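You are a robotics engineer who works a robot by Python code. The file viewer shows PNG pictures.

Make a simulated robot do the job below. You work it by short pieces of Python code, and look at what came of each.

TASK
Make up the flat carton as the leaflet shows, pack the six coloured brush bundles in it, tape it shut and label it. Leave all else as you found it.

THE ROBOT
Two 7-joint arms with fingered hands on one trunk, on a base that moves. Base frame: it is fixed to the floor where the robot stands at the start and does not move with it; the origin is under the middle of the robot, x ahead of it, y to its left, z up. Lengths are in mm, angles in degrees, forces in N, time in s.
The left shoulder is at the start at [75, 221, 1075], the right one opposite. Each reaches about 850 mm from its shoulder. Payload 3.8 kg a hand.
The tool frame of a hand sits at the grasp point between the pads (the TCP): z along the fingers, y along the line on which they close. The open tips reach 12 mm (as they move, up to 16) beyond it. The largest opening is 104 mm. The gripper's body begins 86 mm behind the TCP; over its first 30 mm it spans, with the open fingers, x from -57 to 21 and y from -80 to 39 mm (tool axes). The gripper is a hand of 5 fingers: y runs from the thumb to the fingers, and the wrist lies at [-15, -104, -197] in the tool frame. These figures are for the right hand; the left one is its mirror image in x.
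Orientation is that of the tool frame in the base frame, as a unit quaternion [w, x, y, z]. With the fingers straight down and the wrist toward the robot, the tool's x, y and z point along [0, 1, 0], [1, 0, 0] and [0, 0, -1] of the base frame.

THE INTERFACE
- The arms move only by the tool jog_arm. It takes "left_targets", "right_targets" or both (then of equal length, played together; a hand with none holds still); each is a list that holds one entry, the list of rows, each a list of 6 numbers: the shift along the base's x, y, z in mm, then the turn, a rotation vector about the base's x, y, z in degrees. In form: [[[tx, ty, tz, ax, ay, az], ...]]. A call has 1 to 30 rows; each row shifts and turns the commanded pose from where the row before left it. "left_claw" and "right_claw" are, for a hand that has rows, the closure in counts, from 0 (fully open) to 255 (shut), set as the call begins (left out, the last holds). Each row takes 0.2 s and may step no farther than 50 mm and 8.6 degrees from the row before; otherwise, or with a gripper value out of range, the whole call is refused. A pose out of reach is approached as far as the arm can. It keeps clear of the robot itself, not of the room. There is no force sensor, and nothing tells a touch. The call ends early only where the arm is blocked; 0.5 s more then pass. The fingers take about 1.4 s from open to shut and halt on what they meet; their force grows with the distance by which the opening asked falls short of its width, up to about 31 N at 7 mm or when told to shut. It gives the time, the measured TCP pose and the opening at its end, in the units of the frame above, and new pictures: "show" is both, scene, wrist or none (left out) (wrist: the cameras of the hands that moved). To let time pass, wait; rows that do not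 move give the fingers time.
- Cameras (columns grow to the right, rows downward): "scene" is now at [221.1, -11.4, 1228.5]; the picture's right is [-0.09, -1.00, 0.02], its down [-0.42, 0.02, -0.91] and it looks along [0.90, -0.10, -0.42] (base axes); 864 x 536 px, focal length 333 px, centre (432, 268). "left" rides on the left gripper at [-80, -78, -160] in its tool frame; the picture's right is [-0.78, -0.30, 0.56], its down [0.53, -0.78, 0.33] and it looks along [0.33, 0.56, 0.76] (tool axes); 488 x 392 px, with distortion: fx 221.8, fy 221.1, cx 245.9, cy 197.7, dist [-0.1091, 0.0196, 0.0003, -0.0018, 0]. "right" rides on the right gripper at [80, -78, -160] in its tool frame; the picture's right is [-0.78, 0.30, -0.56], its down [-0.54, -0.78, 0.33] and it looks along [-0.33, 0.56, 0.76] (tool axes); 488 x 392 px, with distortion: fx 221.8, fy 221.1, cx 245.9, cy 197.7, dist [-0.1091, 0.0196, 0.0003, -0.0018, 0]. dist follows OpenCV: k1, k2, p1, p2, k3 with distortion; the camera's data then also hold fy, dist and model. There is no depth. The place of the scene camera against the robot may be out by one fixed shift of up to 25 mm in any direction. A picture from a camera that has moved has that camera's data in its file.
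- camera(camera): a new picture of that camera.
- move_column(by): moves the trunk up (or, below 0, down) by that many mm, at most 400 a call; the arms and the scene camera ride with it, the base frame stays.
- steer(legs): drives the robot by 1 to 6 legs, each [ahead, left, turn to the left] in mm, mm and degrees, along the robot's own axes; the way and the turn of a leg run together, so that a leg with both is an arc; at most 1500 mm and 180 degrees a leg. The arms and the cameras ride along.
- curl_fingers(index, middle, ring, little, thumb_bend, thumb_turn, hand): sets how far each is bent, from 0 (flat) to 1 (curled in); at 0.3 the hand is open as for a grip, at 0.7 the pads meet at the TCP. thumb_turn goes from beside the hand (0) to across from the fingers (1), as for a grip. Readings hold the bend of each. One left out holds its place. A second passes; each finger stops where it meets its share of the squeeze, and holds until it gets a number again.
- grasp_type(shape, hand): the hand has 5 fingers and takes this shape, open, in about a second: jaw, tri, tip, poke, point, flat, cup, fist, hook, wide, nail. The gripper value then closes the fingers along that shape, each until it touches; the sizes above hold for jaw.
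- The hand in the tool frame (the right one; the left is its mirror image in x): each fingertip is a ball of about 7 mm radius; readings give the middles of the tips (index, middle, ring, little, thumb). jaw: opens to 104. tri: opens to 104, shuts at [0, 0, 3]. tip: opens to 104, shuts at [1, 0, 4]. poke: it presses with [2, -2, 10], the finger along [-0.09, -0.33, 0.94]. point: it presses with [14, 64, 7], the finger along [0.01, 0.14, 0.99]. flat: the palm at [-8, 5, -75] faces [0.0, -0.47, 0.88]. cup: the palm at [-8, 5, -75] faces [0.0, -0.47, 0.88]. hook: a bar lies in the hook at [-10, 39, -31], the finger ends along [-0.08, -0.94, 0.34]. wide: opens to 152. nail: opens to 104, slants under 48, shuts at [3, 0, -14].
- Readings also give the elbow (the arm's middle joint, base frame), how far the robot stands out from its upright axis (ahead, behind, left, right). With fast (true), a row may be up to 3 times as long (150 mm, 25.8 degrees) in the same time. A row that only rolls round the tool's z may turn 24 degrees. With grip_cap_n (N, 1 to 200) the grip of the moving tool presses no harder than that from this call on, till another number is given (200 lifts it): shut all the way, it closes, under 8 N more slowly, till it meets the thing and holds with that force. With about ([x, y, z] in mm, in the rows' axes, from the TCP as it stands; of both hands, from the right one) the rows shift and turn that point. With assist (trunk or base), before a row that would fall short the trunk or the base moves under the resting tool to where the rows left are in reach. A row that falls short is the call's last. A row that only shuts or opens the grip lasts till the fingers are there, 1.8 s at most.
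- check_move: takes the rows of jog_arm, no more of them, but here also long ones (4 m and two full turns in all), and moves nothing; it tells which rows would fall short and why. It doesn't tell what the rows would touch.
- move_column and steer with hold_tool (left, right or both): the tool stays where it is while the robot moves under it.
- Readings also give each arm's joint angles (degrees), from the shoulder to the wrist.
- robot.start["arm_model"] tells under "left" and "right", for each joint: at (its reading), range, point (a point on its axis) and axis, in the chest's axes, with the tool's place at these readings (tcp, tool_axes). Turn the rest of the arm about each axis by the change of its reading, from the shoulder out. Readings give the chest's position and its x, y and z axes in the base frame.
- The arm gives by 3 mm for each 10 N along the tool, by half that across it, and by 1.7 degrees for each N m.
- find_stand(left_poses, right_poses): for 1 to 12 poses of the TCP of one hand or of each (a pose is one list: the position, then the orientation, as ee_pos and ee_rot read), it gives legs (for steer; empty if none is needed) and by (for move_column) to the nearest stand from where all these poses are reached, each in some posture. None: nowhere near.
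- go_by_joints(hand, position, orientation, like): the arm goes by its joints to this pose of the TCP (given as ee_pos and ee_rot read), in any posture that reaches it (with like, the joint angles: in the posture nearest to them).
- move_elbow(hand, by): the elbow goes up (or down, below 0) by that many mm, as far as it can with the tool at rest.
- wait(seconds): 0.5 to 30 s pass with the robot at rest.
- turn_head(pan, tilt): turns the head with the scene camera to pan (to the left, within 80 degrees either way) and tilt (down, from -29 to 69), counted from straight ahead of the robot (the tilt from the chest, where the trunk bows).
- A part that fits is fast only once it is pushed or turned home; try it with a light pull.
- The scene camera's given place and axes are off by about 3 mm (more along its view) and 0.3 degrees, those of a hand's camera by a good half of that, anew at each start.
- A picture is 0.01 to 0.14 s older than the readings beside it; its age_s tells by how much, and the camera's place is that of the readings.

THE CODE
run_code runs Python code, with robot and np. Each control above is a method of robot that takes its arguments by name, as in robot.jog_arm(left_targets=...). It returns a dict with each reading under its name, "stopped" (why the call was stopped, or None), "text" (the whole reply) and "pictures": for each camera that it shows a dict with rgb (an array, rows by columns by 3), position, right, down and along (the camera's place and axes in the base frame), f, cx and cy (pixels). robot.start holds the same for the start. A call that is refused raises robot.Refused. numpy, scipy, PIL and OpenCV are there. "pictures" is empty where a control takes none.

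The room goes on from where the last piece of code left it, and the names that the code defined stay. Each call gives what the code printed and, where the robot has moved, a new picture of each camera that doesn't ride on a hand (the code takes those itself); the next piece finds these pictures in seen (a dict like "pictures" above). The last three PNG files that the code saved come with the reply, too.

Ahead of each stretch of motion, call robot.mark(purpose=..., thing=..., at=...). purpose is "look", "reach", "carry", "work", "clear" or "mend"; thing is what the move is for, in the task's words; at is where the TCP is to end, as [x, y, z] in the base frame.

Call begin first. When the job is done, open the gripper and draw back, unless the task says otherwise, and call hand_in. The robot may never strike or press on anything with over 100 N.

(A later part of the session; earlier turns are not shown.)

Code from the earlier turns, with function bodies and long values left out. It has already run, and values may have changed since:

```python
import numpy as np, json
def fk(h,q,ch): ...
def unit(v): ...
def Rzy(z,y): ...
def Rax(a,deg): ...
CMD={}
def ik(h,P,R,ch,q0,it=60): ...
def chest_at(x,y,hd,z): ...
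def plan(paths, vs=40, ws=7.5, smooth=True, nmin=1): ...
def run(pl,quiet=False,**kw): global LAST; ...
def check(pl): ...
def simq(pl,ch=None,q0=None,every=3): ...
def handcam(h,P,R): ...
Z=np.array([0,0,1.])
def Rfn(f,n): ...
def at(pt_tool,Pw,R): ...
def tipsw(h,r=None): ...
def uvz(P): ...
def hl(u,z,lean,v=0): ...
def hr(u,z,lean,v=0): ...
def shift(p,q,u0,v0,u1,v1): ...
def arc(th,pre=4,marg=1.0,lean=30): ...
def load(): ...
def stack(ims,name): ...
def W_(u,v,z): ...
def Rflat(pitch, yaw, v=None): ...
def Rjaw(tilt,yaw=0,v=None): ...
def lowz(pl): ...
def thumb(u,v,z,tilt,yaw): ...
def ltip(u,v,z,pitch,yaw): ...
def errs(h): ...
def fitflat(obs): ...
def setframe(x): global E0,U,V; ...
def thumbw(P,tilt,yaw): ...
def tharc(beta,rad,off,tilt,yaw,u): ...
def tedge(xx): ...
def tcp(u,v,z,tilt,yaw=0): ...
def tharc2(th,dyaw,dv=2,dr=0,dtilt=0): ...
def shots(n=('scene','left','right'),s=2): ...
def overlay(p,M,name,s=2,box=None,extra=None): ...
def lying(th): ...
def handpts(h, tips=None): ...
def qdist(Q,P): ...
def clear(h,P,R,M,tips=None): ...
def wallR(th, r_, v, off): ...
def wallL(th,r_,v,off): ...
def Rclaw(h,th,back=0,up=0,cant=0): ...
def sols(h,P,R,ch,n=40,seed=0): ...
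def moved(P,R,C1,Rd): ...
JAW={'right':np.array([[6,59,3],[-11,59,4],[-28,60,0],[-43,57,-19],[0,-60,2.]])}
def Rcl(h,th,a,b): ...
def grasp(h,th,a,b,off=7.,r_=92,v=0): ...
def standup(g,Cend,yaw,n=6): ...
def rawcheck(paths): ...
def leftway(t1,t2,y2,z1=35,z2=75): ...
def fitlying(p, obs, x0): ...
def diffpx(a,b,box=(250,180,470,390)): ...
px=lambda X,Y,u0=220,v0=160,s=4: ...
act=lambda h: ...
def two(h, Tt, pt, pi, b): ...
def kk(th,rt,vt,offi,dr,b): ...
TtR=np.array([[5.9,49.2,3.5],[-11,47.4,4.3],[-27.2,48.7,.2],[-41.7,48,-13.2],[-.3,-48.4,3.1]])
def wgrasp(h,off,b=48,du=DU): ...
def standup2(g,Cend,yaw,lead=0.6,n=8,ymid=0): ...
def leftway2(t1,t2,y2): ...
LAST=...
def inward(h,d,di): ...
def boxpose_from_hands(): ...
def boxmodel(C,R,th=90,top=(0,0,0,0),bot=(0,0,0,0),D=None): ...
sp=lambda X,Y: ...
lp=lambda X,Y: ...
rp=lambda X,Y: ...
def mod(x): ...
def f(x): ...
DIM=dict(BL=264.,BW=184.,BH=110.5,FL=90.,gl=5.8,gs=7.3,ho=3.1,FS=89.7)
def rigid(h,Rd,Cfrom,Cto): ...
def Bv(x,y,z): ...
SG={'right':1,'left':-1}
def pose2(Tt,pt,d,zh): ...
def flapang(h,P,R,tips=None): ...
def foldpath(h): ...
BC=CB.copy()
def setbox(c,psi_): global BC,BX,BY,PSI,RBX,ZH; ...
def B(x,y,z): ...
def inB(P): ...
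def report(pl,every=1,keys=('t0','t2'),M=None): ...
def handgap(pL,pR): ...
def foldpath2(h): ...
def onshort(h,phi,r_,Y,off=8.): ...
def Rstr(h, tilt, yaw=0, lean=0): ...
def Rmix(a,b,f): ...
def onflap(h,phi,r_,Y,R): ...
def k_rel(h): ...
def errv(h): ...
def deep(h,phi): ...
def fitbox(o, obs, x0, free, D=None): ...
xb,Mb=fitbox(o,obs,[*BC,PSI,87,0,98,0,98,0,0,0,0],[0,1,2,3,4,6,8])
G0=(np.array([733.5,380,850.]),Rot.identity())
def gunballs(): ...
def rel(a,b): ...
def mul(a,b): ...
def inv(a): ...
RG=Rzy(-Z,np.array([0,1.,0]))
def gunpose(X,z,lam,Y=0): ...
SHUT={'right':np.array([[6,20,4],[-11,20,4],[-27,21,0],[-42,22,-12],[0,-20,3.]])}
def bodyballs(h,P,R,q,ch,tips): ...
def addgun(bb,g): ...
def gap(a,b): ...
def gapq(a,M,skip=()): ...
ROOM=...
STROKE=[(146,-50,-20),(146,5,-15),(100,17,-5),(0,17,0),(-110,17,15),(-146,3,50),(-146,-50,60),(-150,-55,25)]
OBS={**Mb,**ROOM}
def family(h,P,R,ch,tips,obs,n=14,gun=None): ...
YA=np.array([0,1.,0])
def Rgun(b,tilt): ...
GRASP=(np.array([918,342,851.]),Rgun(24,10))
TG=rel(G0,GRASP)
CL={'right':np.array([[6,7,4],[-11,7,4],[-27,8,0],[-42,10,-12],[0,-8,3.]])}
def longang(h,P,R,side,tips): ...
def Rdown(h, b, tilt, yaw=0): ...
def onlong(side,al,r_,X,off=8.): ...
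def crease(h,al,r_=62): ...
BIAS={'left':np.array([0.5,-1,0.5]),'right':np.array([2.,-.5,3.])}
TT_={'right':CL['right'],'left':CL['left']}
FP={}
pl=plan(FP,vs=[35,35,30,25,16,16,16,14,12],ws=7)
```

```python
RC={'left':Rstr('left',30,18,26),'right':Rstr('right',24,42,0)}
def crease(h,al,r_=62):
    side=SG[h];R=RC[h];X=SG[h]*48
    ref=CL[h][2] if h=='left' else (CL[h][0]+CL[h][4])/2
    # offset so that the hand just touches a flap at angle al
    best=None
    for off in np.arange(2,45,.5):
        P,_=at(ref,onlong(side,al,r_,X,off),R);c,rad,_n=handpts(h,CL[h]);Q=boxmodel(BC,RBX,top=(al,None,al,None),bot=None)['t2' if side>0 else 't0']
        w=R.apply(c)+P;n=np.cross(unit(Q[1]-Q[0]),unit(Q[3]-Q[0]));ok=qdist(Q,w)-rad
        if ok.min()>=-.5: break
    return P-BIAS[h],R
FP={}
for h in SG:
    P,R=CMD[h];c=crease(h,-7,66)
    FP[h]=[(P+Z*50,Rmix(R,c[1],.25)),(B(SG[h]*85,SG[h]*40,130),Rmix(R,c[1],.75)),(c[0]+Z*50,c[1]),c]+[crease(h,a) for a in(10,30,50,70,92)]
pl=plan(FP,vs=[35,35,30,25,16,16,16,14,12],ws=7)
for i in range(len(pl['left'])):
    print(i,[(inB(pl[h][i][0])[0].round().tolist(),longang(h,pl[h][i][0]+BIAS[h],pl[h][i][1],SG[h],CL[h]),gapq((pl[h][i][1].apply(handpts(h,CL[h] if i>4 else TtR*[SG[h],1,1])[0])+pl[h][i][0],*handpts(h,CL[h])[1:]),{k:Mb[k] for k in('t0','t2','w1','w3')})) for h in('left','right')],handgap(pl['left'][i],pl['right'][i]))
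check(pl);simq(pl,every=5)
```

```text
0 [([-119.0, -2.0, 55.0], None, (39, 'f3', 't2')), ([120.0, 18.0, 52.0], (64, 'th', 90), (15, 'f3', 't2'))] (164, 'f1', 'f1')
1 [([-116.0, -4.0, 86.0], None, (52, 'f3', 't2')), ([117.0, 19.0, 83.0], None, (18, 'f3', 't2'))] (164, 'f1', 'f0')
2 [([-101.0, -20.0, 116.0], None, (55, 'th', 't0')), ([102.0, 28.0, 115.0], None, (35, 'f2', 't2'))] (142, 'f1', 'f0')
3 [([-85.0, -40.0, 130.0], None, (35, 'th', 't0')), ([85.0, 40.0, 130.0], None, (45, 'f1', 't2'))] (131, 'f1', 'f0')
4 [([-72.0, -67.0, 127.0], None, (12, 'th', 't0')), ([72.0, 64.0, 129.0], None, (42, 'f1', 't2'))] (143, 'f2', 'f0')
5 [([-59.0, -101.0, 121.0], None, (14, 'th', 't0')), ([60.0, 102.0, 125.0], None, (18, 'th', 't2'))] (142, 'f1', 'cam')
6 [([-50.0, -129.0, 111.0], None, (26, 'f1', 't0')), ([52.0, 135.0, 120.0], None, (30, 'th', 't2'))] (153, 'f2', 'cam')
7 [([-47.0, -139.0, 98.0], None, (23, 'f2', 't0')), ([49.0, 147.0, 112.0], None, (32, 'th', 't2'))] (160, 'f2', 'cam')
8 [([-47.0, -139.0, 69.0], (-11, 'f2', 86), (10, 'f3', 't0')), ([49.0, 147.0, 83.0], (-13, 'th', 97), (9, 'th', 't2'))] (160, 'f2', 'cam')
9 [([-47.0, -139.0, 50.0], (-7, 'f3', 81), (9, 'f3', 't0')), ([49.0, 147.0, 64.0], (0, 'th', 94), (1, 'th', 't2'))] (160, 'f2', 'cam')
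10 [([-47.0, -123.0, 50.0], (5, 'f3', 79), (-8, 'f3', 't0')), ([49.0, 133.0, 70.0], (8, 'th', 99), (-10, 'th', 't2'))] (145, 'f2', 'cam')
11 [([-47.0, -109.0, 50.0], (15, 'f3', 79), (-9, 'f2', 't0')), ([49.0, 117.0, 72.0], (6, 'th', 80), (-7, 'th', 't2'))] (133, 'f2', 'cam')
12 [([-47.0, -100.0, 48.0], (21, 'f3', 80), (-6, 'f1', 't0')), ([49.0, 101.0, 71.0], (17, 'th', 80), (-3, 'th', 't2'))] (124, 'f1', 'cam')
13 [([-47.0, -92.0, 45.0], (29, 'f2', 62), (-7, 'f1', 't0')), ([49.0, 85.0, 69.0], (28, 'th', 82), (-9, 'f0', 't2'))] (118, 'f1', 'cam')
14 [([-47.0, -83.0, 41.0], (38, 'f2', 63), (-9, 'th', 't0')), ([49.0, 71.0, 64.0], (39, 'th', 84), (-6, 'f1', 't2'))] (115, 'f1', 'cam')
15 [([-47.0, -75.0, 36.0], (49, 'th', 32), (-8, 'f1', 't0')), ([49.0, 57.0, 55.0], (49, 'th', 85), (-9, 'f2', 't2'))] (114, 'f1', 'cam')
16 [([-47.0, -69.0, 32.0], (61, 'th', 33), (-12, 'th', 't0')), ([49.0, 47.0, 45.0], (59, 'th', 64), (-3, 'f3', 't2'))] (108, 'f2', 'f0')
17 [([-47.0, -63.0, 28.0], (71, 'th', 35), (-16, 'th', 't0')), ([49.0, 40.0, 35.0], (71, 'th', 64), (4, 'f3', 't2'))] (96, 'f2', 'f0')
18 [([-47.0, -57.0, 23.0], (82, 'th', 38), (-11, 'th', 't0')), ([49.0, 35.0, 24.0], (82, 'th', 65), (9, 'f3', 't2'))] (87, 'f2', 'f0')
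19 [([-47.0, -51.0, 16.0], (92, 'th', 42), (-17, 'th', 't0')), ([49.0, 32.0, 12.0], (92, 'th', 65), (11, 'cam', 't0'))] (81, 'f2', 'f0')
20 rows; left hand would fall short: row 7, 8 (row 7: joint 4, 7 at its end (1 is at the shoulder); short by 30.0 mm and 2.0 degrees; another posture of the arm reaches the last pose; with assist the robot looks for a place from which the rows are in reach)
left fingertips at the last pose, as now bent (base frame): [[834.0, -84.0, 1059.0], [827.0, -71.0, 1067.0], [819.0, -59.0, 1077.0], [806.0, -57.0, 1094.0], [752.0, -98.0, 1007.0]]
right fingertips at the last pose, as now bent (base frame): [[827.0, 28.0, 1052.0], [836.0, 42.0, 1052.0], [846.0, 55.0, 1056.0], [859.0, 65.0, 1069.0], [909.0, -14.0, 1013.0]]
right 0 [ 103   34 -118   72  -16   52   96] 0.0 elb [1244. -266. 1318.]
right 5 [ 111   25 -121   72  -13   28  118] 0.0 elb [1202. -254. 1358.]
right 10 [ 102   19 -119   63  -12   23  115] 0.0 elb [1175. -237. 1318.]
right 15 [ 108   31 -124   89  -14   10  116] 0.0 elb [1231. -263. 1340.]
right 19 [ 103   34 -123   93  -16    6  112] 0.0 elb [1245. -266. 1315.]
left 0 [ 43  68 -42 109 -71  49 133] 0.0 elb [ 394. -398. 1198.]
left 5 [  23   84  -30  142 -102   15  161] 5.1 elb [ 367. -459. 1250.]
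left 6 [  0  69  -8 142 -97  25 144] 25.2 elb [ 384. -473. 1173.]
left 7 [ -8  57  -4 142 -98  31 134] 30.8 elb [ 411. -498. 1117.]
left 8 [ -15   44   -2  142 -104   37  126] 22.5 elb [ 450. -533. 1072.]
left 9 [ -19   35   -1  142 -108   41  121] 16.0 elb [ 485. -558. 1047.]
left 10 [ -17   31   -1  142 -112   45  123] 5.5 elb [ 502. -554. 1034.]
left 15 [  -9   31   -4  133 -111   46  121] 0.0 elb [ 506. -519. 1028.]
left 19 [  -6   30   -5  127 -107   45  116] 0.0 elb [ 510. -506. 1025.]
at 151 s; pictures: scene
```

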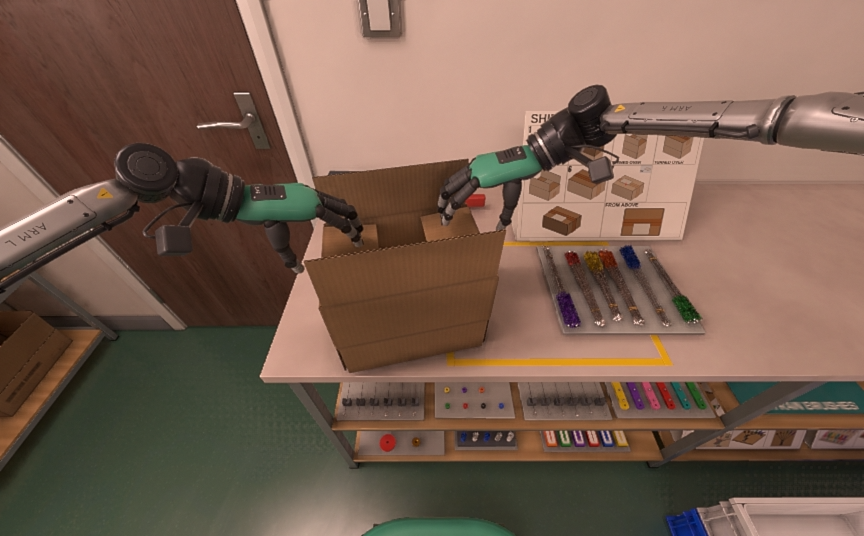

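```python
RC={'left':Rstr('left',22,22,0),'right':Rstr('right',20,14,18)}
SIDE={'left':1,'right':-1}
def crease(h,al,r_=62):
    side=SIDE[h];R=RC[h];X=SG[h]*46
    ref=CL[h][2] if side<0 else (CL[h][0]+CL[h][4])/2
    c,rad,_n=handpts(h,CL[h]);Q=boxmodel(BC,RBX,top=(al,None,al,None),bot=None)['t2' if side>0 else 't0']
    for off in np.arange(45,2,-.5):
        P,_=at(ref,onlong(side,al,r_,X,off),R)
        if (qdist(Q,R.apply(c)+P)-rad).min()<0: break
    return P-BIAS[h],R
FP={}
for h in SG:
    P,R=CMD[h];c=crease(h,-7,66)
    FP[h]=[(P+Z*50,Rmix(R,c[1],.25)),(B(SG[h]*90,SIDE[h]*35+8,132),Rmix(R,c[1],.75)),(np.array([*c[0][:2],ZH+122]),c[1]),c]+[crease(h,a) for a in(10,30,50,70,92)]
pl=plan(FP,vs=[35,35,30,25,16,16,16,14,12],ws=7)
for i in range(len(pl['left'])):
    print(i,[(inB(pl[h][i][0])[0].round().tolist(),longang(h,pl[h][i][0]+BIAS[h],pl[h][i][1],SIDE[h],CL[h]),gapq((pl[h][i][1].apply(handpts(h,CL[h] if i>4 else TtR*[SG[h],1,1])[0])+pl[h][i][0],*handpts(h,CL[h])[1:]),{k:Mb[k] for k in('t0','t2','w1','w3')})) for h in('left','right')],handgap(pl['left'][i],pl['right'][i]))
check(pl);simq(pl,every=5)
```

```text
0 [([-119.0, -2.0, 54.0], (57, 'f2', 86), (36, 'f3', 't2')), ([120.0, 18.0, 51.0], None, (19, 'f3', 't2'))] (161, 'f1', 'f1')
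1 [([-117.0, 2.0, 85.0], None, (36, 'f3', 't2')), ([117.0, 15.0, 83.0], None, (30, 'f3', 't2'))] (158, 'f1', 'f1')
2 [([-104.0, 20.0, 117.0], None, (43, 'f2', 't2')), ([105.0, -3.0, 116.0], None, (68, 'f2', 't2'))] (137, 'f0', 'f1')
3 [([-90.0, 42.0, 132.0], None, (48, 'f2', 't2')), ([90.0, -26.0, 132.0], None, (56, 'th', 't0'))] (123, 'f0', 'f1')
4 [([-79.0, 67.0, 131.0], None, (35, 'th', 't2')), ([78.0, -54.0, 131.0], None, (29, 'th', 't0'))] (133, 'f0', 'f2')
5 [([-66.0, 97.0, 130.0], None, (23, 'th', 't2')), ([65.0, -89.0, 130.0], None, (23, 'th', 't0'))] (167, 'f0', 'f3')
6 [([-55.0, 124.0, 127.0], None, (32, 'th', 't2')), ([53.0, -122.0, 127.0], None, (32, 'f1', 't0'))] (184, 'cam', 'f2')
7 [([-49.0, 140.0, 124.0], None, (42, 'th', 't2')), ([46.0, -142.0, 124.0], None, (40, 'f2', 't0'))] (192, 'cam', 'f2')
8 [([-48.0, 142.0, 115.0], None, (37, 'th', 't2')), ([45.0, -144.0, 113.0], None, (33, 'f2', 't0'))] (193, 'cam', 'f2')
9 [([-48.0, 142.0, 90.0], (-25, 'th', 93), (22, 'th', 't2')), ([45.0, -144.0, 81.0], (-21, 'f1', 93), (14, 'f3', 't0'))] (195, 'cam', 'f2')
10 [([-48.0, 142.0, 69.0], (-6, 'th', 100), (12, 'th', 't2')), ([45.0, -144.0, 54.0], (-6, 'f3', 83), (8, 'f3', 't0'))] (198, 'cam', 'f2')
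11 [([-48.0, 136.0, 68.0], (-3, 'th', 98), (6, 'th', 't2')), ([45.0, -140.0, 52.0], (-4, 'f3', 80), (4, 'f3', 't0'))] (192, 'cam', 'f2')
12 [([-48.0, 117.0, 72.0], (8, 'th', 99), (-7, 'th', 't2')), ([45.0, -125.0, 52.0], (7, 'f3', 79), (-6, 'f3', 't0'))] (176, 'cam', 'f2')
13 [([-48.0, 101.0, 71.0], (17, 'th', 100), (-9, 'th', 't2')), ([45.0, -113.0, 52.0], (16, 'f3', 80), (-7, 'f2', 't0'))] (164, 'cam', 'f2')
14 [([-48.0, 86.0, 69.0], (23, 'th', 78), (-4, 'f0', 't2')), ([45.0, -101.0, 49.0], (25, 'f3', 80), (-9, 'f1', 't0'))] (153, 'f0', 'f3')
15 [([-48.0, 72.0, 65.0], (34, 'th', 79), (-9, 'f1', 't2')), ([45.0, -89.0, 45.0], (34, 'f2', 63), (-8, 'f0', 't0'))] (129, 'f0', 'f3')
16 [([-48.0, 58.0, 57.0], (46, 'th', 61), (-9, 'f2', 't2')), ([45.0, -78.0, 38.0], (46, 'f2', 62), (-9, 'f0', 't0'))] (108, 'f0', 'f3')
17 [([-48.0, 48.0, 47.0], (59, 'th', 61), (-9, 'f3', 't2')), ([45.0, -70.0, 31.0], (56, 'f2', 63), (-14, 'th', 't0'))] (93, 'f0', 'f3')
18 [([-48.0, 40.0, 36.0], (71, 'th', 62), (-4, 'f3', 't2')), ([45.0, -63.0, 24.0], (72, 'th', 33), (-13, 'th', 't0'))] (82, 'f0', 'f2')
19 [([-48.0, 36.0, 25.0], (82, 'th', 62), (1, 'f3', 't2')), ([45.0, -58.0, 18.0], (84, 'th', 35), (-17, 'th', 't0'))] (73, 'f0', 'f2')
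20 [([-48.0, 33.0, 14.0], (92, 'th', 63), (3, 'f3', 't2')), ([45.0, -54.0, 13.0], (93, 'th', 38), (-20, 'th', 't0'))] (68, 'f0', 'f2')
21 rows; every row is in reach
left fingertips at the last pose, as now bent (base frame): [[815.0, 12.0, 1050.0], [807.0, 26.0, 1050.0], [797.0, 41.0, 1054.0], [784.0, 50.0, 1069.0], [735.0, -33.0, 1015.0]]
right fingertips at the last pose, as now bent (base frame): [[836.0, -84.0, 1050.0], [837.0, -68.0, 1056.0], [840.0, -54.0, 1064.0], [847.0, -44.0, 1081.0], [928.0, -72.0, 1014.0]]
right 0 [ 102   33 -116   70  -17   55   91] 0.0 elb [1239. -263. 1314.]
right 5 [ 121   54 -121  115  -25   28  101] 0.0 elb [1322. -347. 1361.]
right 10 [ 114   58 -127  128  -33   13   96] 0.0 elb [1337. -356. 1329.]
right 15 [ 105   52 -119  116  -29   17   92] 0.0 elb [1316. -325. 1312.]
right 20 [  96   47 -113  106  -27   19   86] 0.0 elb [1298. -303. 1284.]
left 0 [ 46  66 -43 107 -72  54 138] 0.0 elb [ 399. -388. 1197.]
left 5 [ 63  48 -47  88 -82  58 148] 0.0 elb [ 456. -307. 1198.]
left 10 [ 61  40 -48  75 -83  53 139] 0.0 elb [ 490. -286. 1177.]
left 15 [ 54  51 -49  96 -87  47 151] 0.0 elb [ 447. -328. 1173.]
left 20 [ 46  55 -50 103 -90  40 153] 0.0 elb [ 432. -356. 1162.]
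at 151 s; pictures: scene
```

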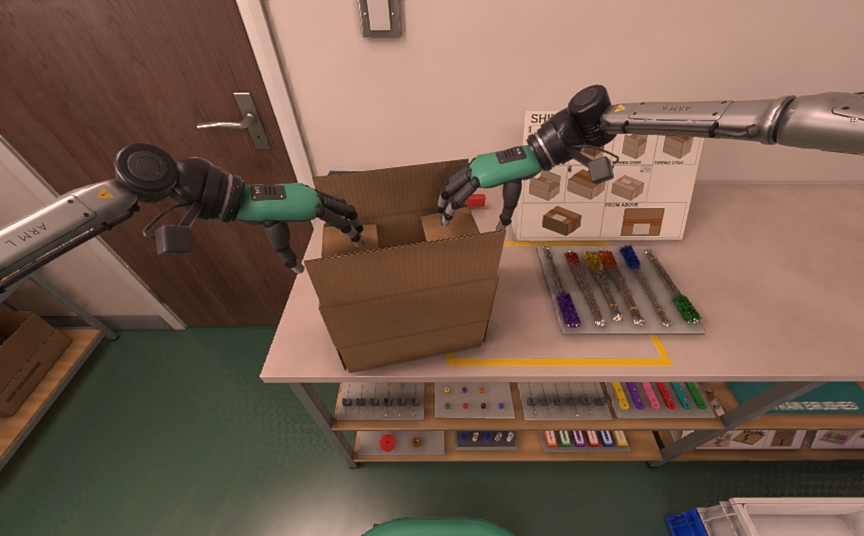

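```python
robot.mark(purpose='reach',thing='carton long flaps',at=[float(v) for v in FP['right'][3][0]])
r=run(plan({h:FP[h][:4] for h in SG},vs=[30,32,30,25],ws=7),left_claw=238,right_claw=238)
for h in SG: print(np.array(r[h+'_fingertips']))
o=shots()
overlay(o['scene'],Mb,'s.png',4,(240,120,580,400));overlay(o['left'],Mb,'l.png',2);overlay(o['right'],Mb,'r.png',2)
```

```text
t 154.2 stopped: None
  left [ 750.7   98.5 1087.7] err [-0.9 -1.1 -0.1] [-0.1  0.2 -0.1] w 6.2 bend [0.67, 0.68, 0.67, 0.67, 0.68, 1.0] q [ 61  40 -48  75 -83  54 139] elb [ 488. -284. 1172.]
  right [ 900.4 -164.  1074.7] err [ 2.4 -0.8  1.7] [-0.3 -0.1 -0.2] w 6.2 bend [0.67, 0.68, 0.67, 0.67, 0.68, 1.0] q [ 115   59 -128  129  -32   13   96] elb [1339. -357. 1332.]
[[  6.1  10.    3.9]
 [-10.7   9.7   3.6]
 [-26.2  11.5  -0.4]
 [-42.6  11.7 -12.2]
 [  0.4 -10.9   3.2]]
[[ -5.4  11.5   3.4]
 [ 10.7   9.8   3.9]
 [ 27.3  12.4   0.2]
 [ 42.9  13.1 -11.5]
 [  0.  -10.9   3.1]]
at 154 s; pictures: scene, s.png, l.png, r.png
```

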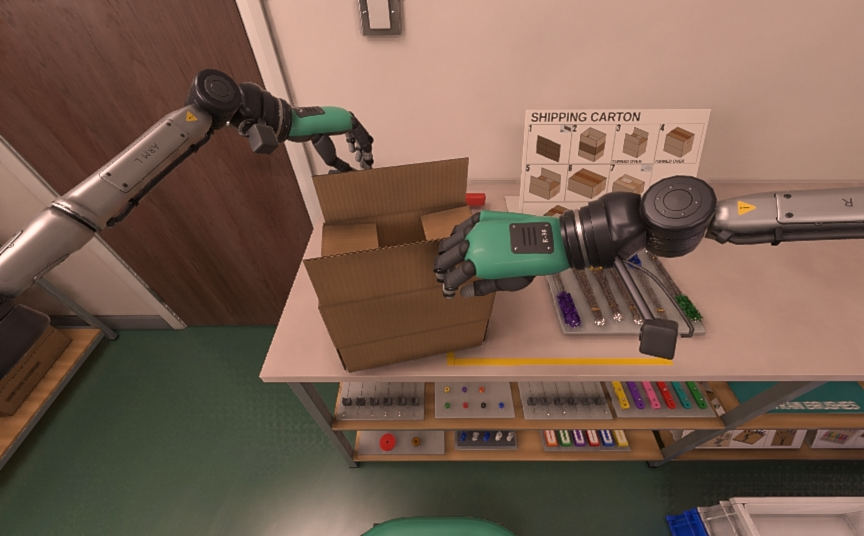

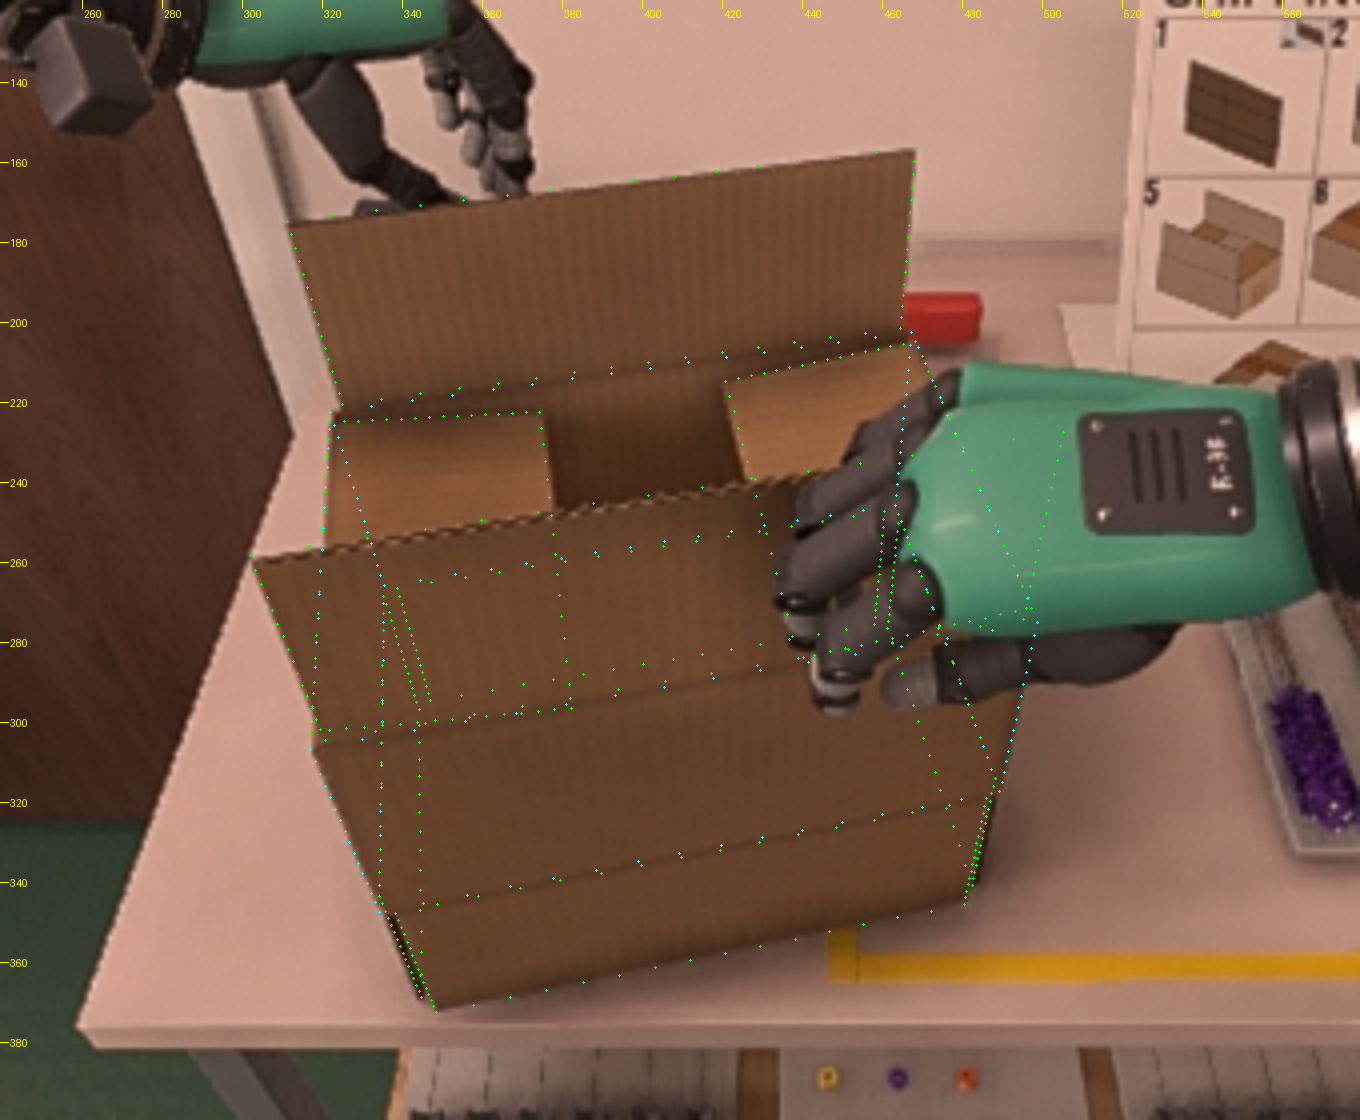

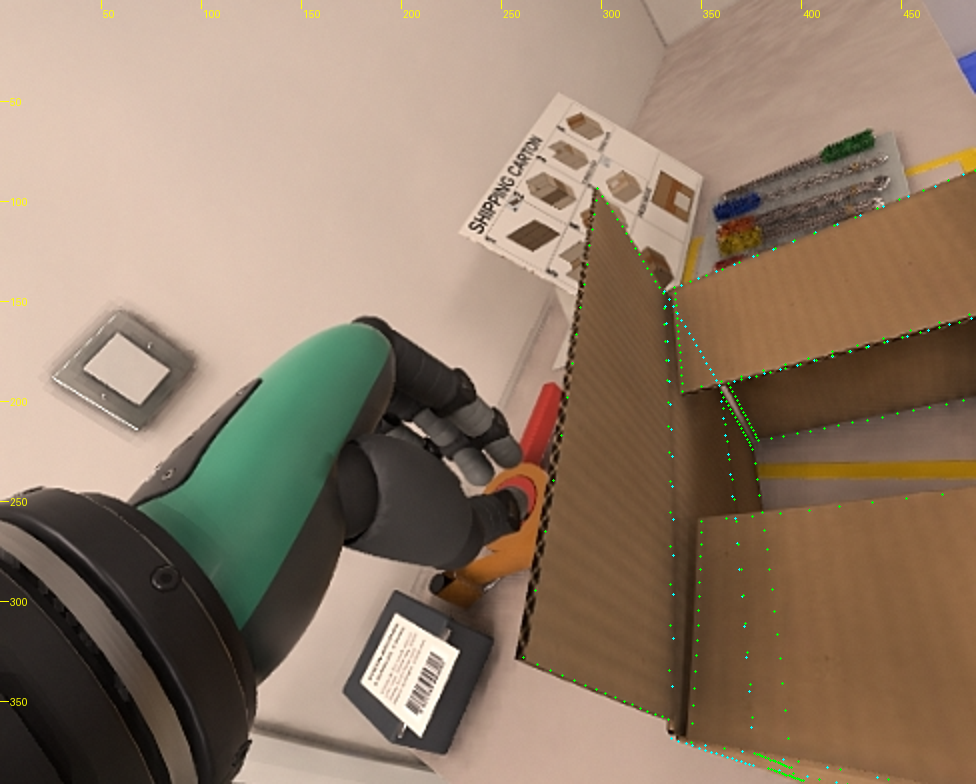

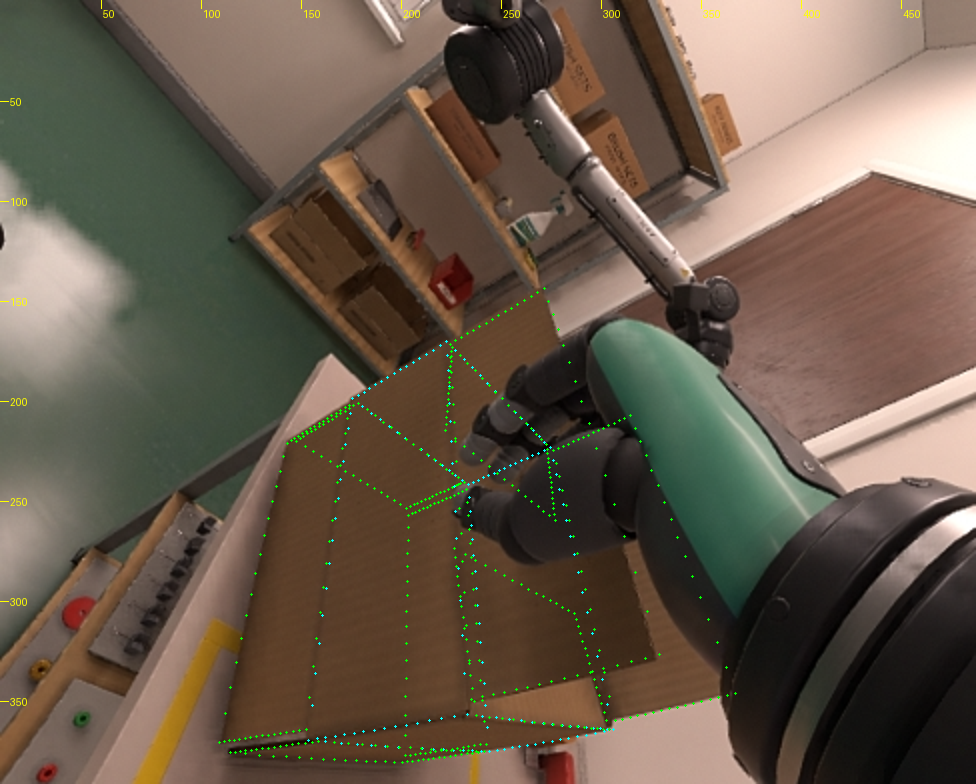

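```python
for h in SG: CL[h]=np.array(LAST[h+'_fingertips']);TT_[h]=CL[h]
BIAS={'left':np.array([0.,-1,0.]),'right':np.array([2.4,-.8,2.])}
rr=lambda h,a:62 if h=='left' else np.interp(a,[0,40,90],[62,66,78])
FP={h:[crease(h,a,rr(h,a)) for a in(10,28,45,62)] for h in SG}
robot.mark(purpose='work',thing='carton long flaps',at=[float(v) for v in crease('right',91,78)[0]])
r=run(plan(FP,vs=13,ws=7))
o=shots()
M=boxmodel(BC,RBX,88,top=(62,96,62,95))
overlay(o['scene'],M,'s.png',4,(240,120,580,400));overlay(o['left'],M,'l.png',2);overlay(o['right'],M,'r.png',2)
```

```text
t 156.3 stopped: None
  left [ 770.3    6.9 1072.4] err [0.3 1.2 5.3] [ 0.5  0.1 -0.1] w 8.1 bend [0.67, 0.68, 0.67, 0.67, 0.66, 1.0] q [ 50  54 -49 102 -89  44 154] elb [ 436. -344. 1168.]
  right [ 885.9  -81.8 1059.6] err [ 1.3 -2.2  4.4] [-0.1 -0.1  0.1] w 6.6 bend [0.67, 0.68, 0.7, 0.66, 0.68, 1.0] q [ 102   49 -116  109  -26   20   89] elb [1301. -310. 1307.]
at 156 s; pictures: scene, s.png, l.png, r.png
```

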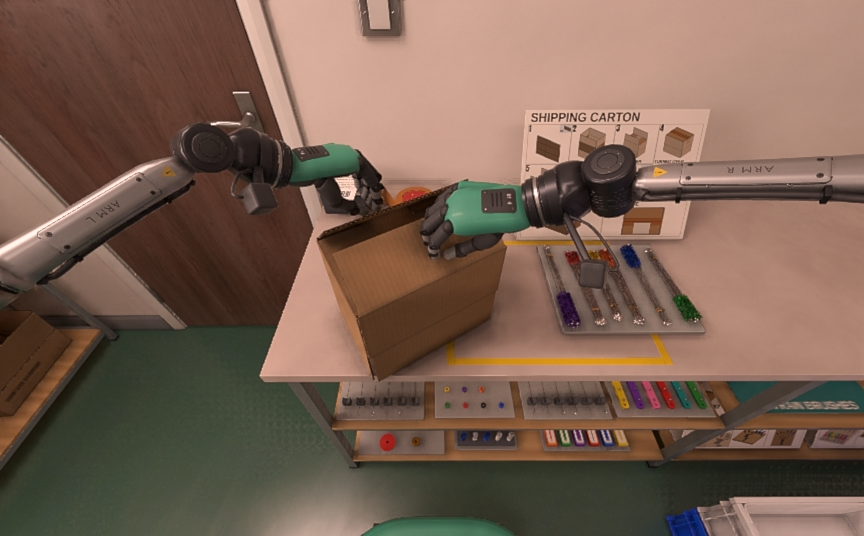

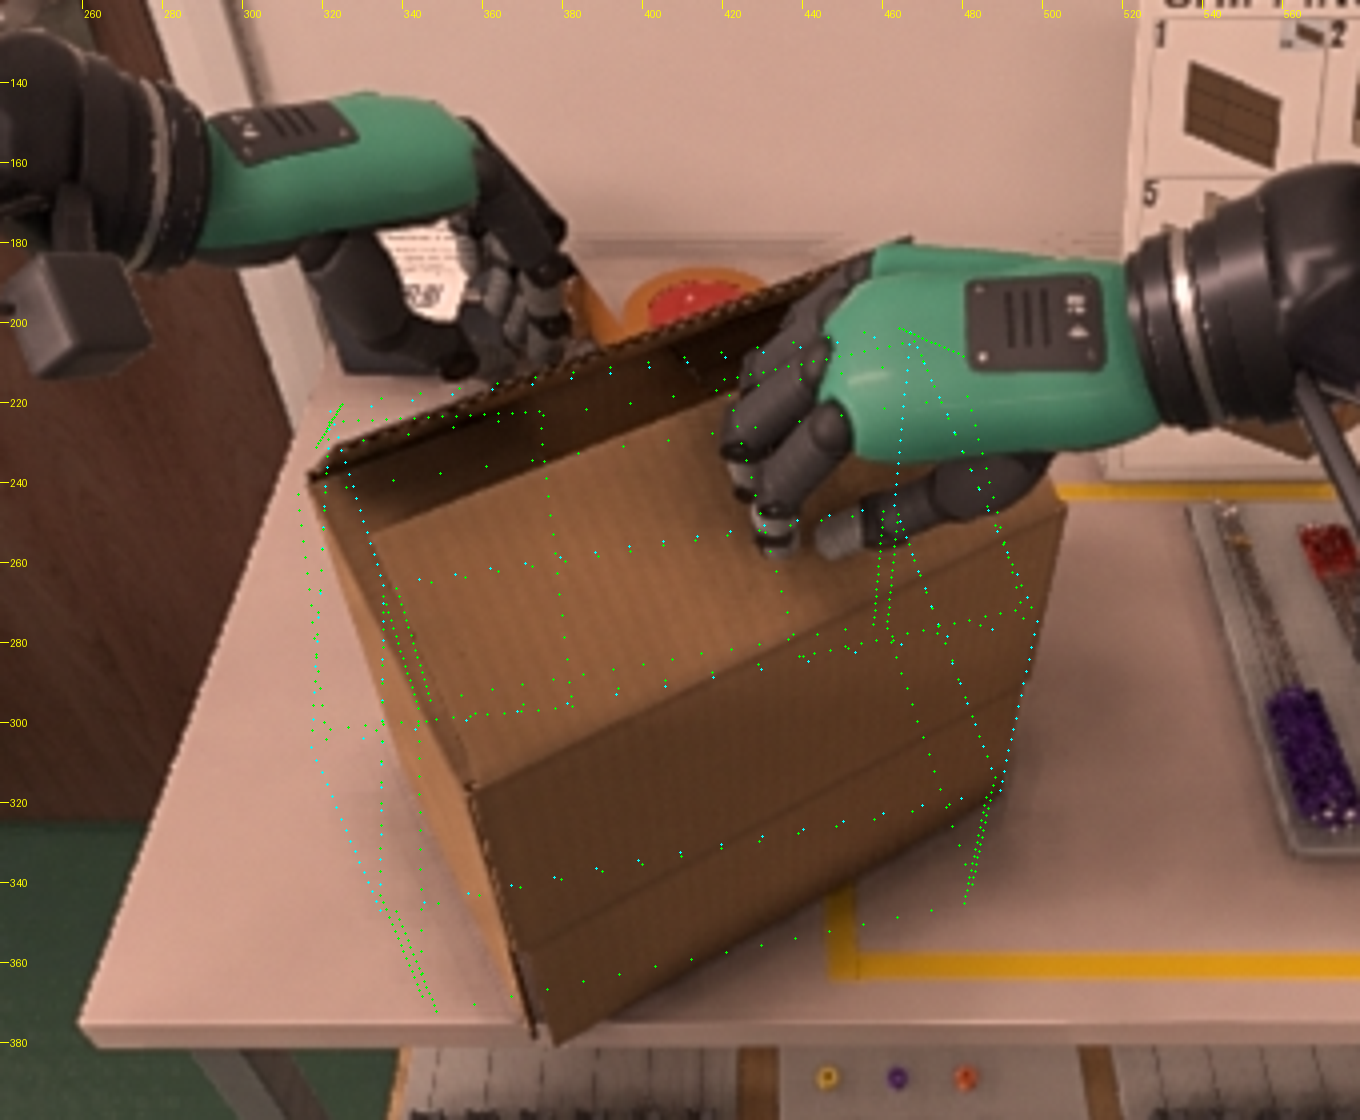

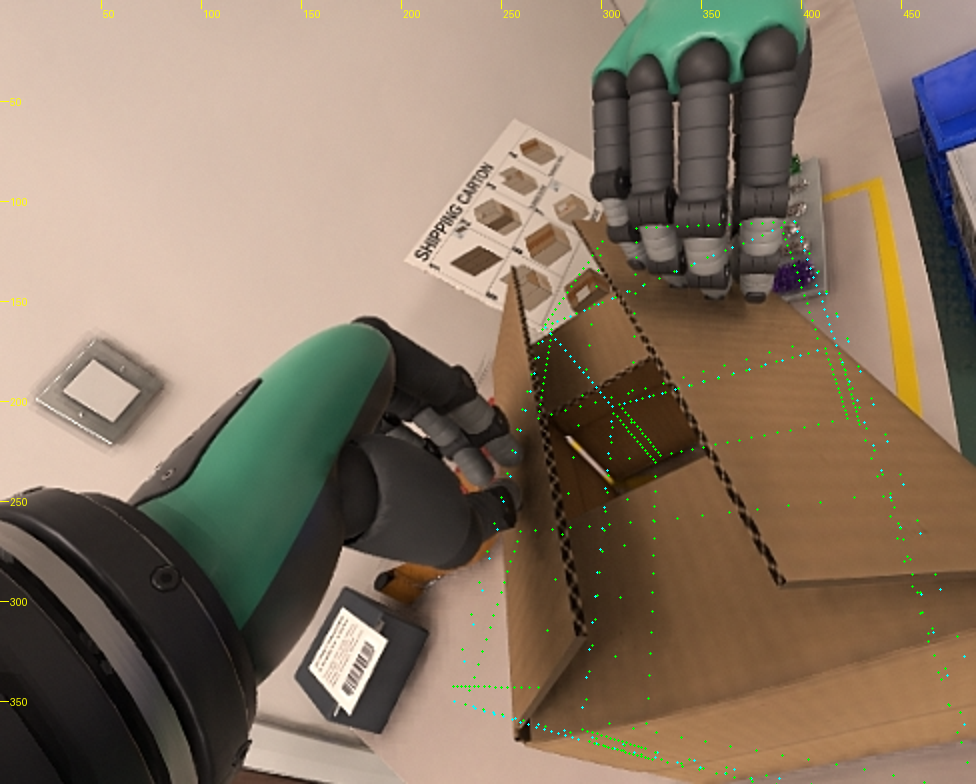

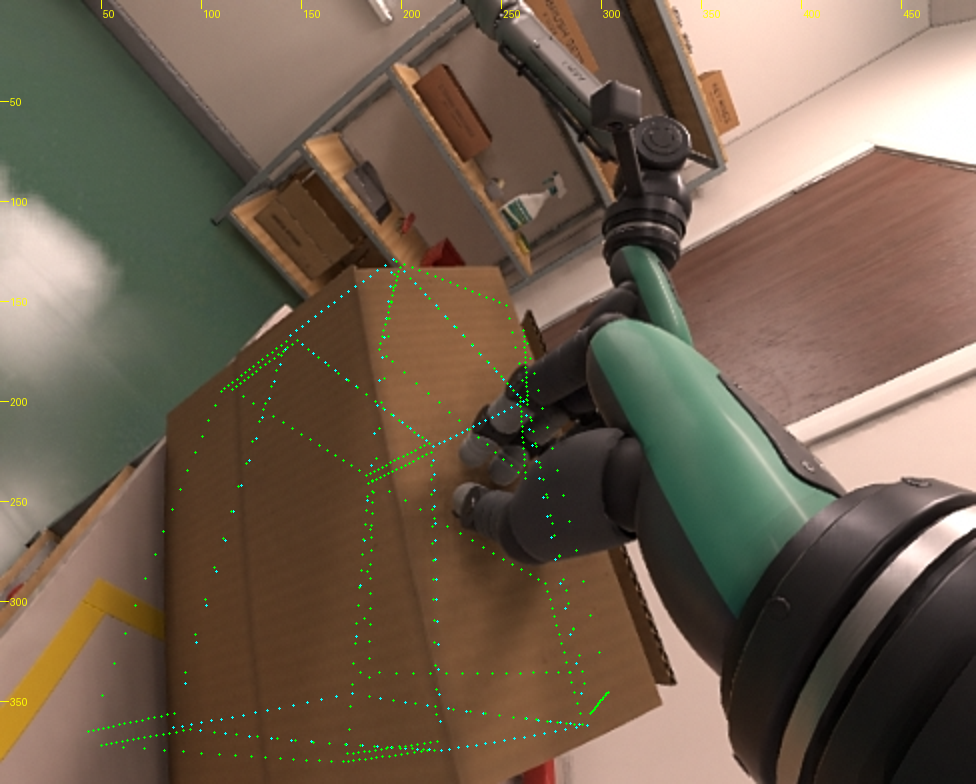

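```python
obs=[('t0',3,*sp(375,536)),('t0',0,*sp(478,788)),('t0',1,*sp(1060,510)),('b0',3,*sp(555,1046)),('b0',2,*sp(992,796)),('t2',3,*sp(912,237)),('t2',2,*sp(335,447)),('w2',2,*sp(309,480)),
('t2',2,*lp(583,635)),('t2',3,*lp(514,267)),('t0',3,*lp(783,581)),('t0',2,*lp(577,222)),('t2',1,*lp(527,722)),('t0',3,*rp(500,268)),('t0',0,*rp(356,268)),('t0',2,*rp(661,703)),('t2',2,*rp(531,312)),('t2',3,*rp(672,683))]
xb,Mb=fitbox(o,obs,[*BC,30,87,62,96,55,95,0,0,0,0],[0,1,2,3,4,5,7])
setbox(xb[:3],xb[3])
print(Mb['b0'][2:].round(),Mb['b3'][2:].round(),tedge(Mb['b0'][3][0]))
for h in SG: print(h,inB(tipsw(h)).round().tolist(),longang(h,*act(h),SIDE[h],np.array(LAST[h+'_fingertips'])))
overlay(o['scene'],Mb,'s.png',4,(240,120,580,400));overlay(o['left'],Mb,'l.png',2);overlay(o['right'],Mb,'r.png',2)
```

```text
fit [837.6 -20.5 964.   30.6  87.8  46.2  96.   48.4  95.    0.    0.    0.    0. ] res 5.7
[[ 990.  -37.  816.]
 [ 773. -166.  816.]] [[ 764. -162.  819.]
 [ 684.  -13.  819.]] -153.15677484382775
right [[-2.0, -76.0, 39.0], [7.0, -63.0, 44.0], [17.0, -53.0, 53.0], [24.0, -43.0, 69.0], [18.0, -81.0, 33.0]] (46, 'f2', 63)
left [[-32.0, 53.0, 54.0], [-34.0, 69.0, 53.0], [-34.0, 86.0, 58.0], [-38.0, 101.0, 69.0], [-50.0, 59.0, 49.0]] (45, 'f0', 64)
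at 156 s; pictures: s.png, l.png, r.png
```

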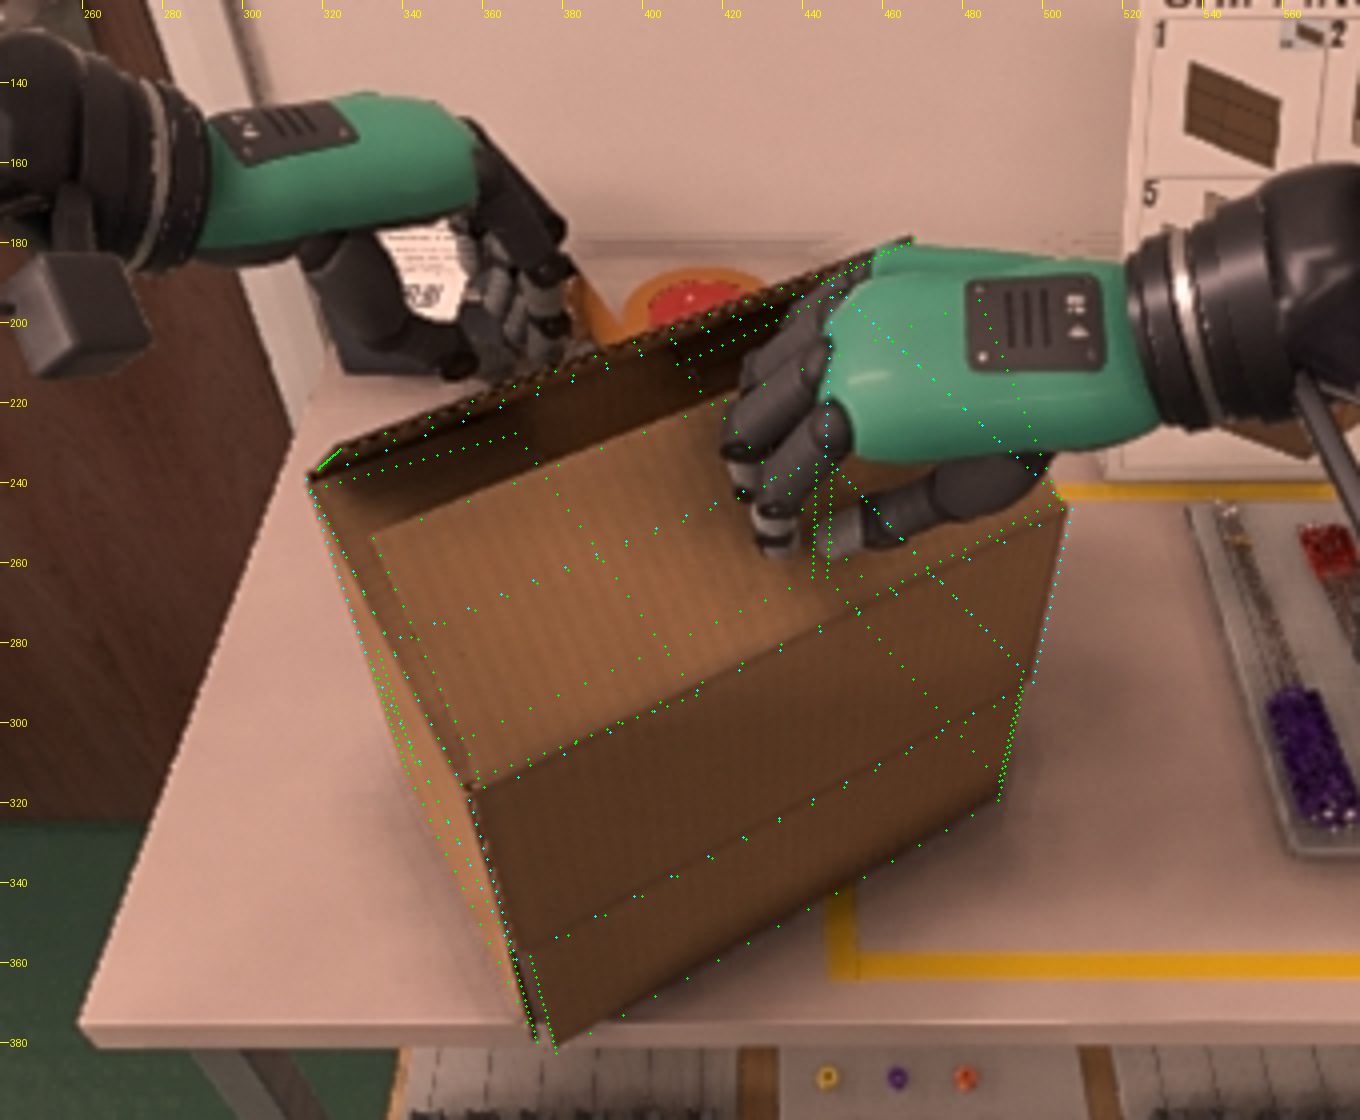

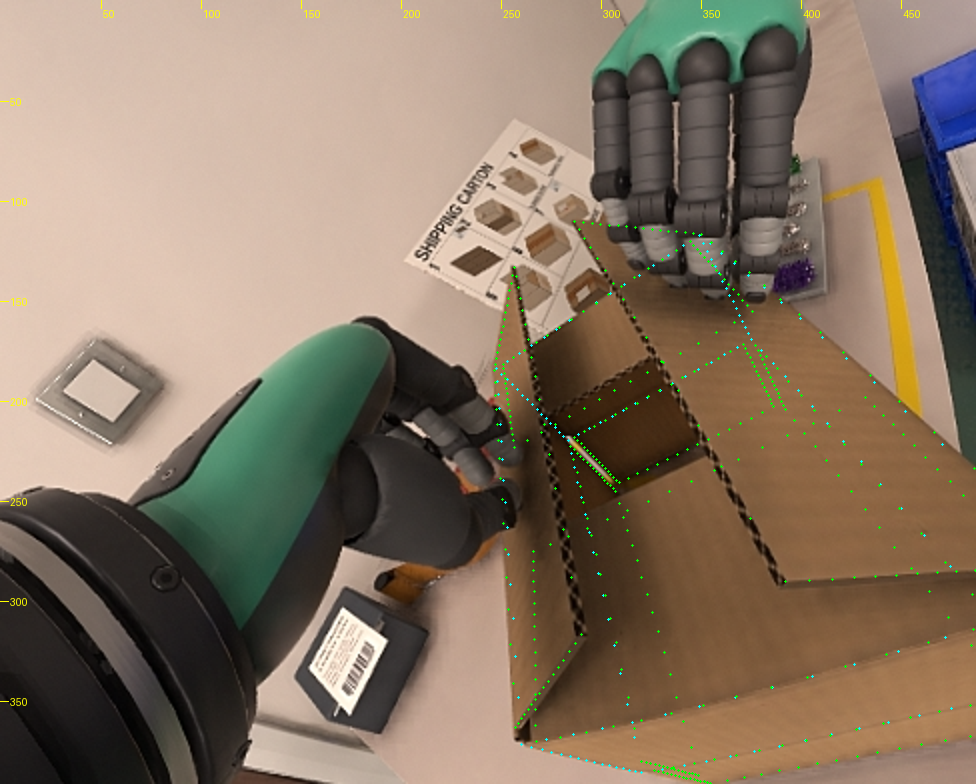

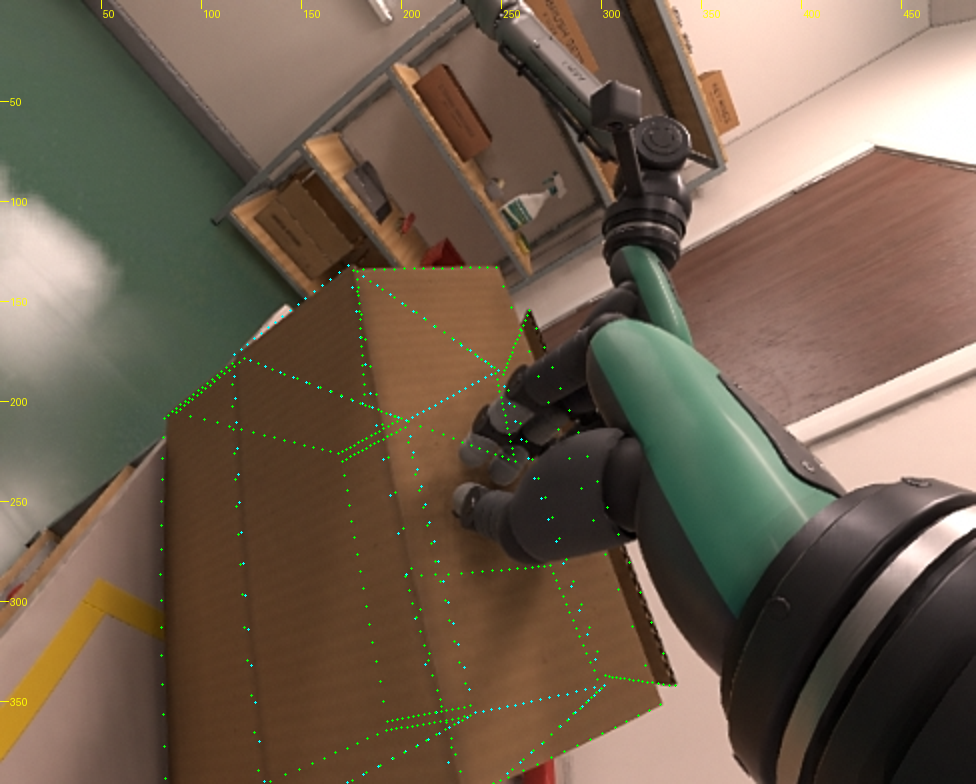

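```python
XC={'right':17,'left':-41}
def crease(h,al,r_,R):
    side=SIDE[h];ref=CL[h][2] if side<0 else (CL[h][0]+CL[h][4])/2
    c,rad,_n=handpts(h,CL[h]);Q=boxmodel(BC,RBX,top=(al,None,al,None),bot=None)['t2' if side>0 else 't0']
    for off in np.arange(45,2,-.5):
        P,_=at(ref,onlong(side,al,r_,XC[h],off),R)
        if (qdist(Q,R.apply(c)+P)-rad).min()<0: break
    return P-BIAS[h],R
BIAS={'left':np.array([0.,0.5,4.]),'right':np.array([1.8,-1.8,4.])}
R0_={h:CMD[h][1] for h in SG}
def cr(h,al): 
    f=np.clip((al-47)/43,0,1)
    return crease(h,al,(65+5*f) if h=='right' else 63,Rax(BX,-14*f)*R0_[h] if h=='right' else R0_[h])
print([(cr(h,47)[0]-CMD[h][0]).round(1) for h in SG])
FP={h:[cr(h,a) for a in(60,75,89)] for h in SG}
pl=plan(FP,vs=9,ws=4)
for i in range(len(pl['left'])):
    print(i,[(inB(pl[h][i][0])[0].round().tolist(),longang(h,pl[h][i][0]+BIAS[h],pl[h][i][1],SIDE[h],CL[h])) for h in('left','right')],handgap(pl['left'][i],pl['right'][i]))
check(pl)
```

```text
[array([0.3, 2.3, 1. ]), array([ 2.9, -1.1,  4.1])]
0 [([-43.0, 49.0, 45.0], (57, 'th', 58)), ([11.0, -66.0, 32.0], (55, 'f1', 52))] (65, 'f0', 'f2')
1 [([-43.0, 42.0, 40.0], (64, 'th', 60)), ([12.0, -60.0, 28.0], (64, 'th', 34))] (51, 'f0', 'f2')
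2 [([-43.0, 38.0, 32.0], (72, 'th', 60)), ([12.0, -56.0, 24.0], (72, 'th', 35))] (40, 'f0', 'f2')
3 [([-43.0, 34.0, 24.0], (81, 'th', 61)), ([12.0, -52.0, 20.0], (81, 'th', 36))] (31, 'f0', 'f2')
4 [([-43.0, 31.0, 16.0], (89, 'th', 61)), ([12.0, -48.0, 14.0], (89, 'th', 38))] (23, 'f0', 'f2')
5 rows; every row is in reach
left fingertips at the last pose, as now bent (base frame): [[799.0, -15.0, 1036.0], [789.0, -2.0, 1035.0], [780.0, 13.0, 1040.0], [769.0, 23.0, 1051.0], [780.0, -19.0, 1031.0]]
right fingertips at the last pose, as now bent (base frame): [[863.0, -62.0, 1035.0], [864.0, -45.0, 1037.0], [867.0, -30.0, 1043.0], [866.0, -15.0, 1056.0], [884.0, -56.0, 1030.0]]
at 156 s; pictures: scene
```

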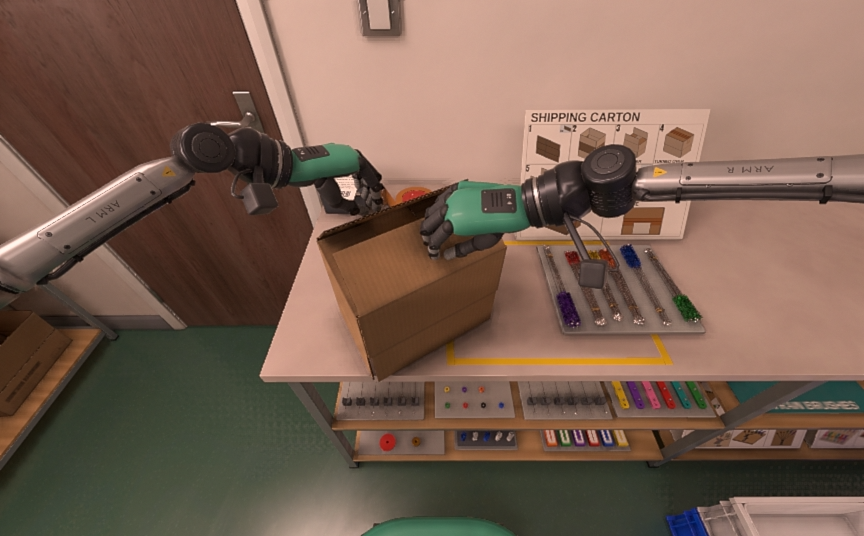

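```python
r=run(pl)
o=shots()
M=boxmodel(BC,RBX,88,top=(89,96,89,95))
overlay(o['scene'],M,'s.png',4,(240,120,580,400));overlay(o['left'],M,'l.png',2);overlay(o['right'],M,'r.png',2)
```

```text
t 157.8 stopped: None
  left [ 785.7  -18.7 1041.2] err [ 1.  -3.4  6.3] [ 0.3  0.1 -0.1] w 6.4 bend [0.67, 0.68, 0.67, 0.67, 0.68, 0.99] q [ 46  55 -51 107 -94  39 158] elb [ 431. -355. 1160.]
  right [ 873.4  -55.9 1043.8] err [ 1.5 -0.5 10.1] [ 0.3 -0.2 -0.1] w 8.3 bend [0.67, 0.67, 0.66, 0.67, 0.66, 1.0] q [ 106   36 -121   95  -23   30  100] elb [1254. -270. 1327.]
at 158 s; pictures: scene, s.png, l.png, r.png
```

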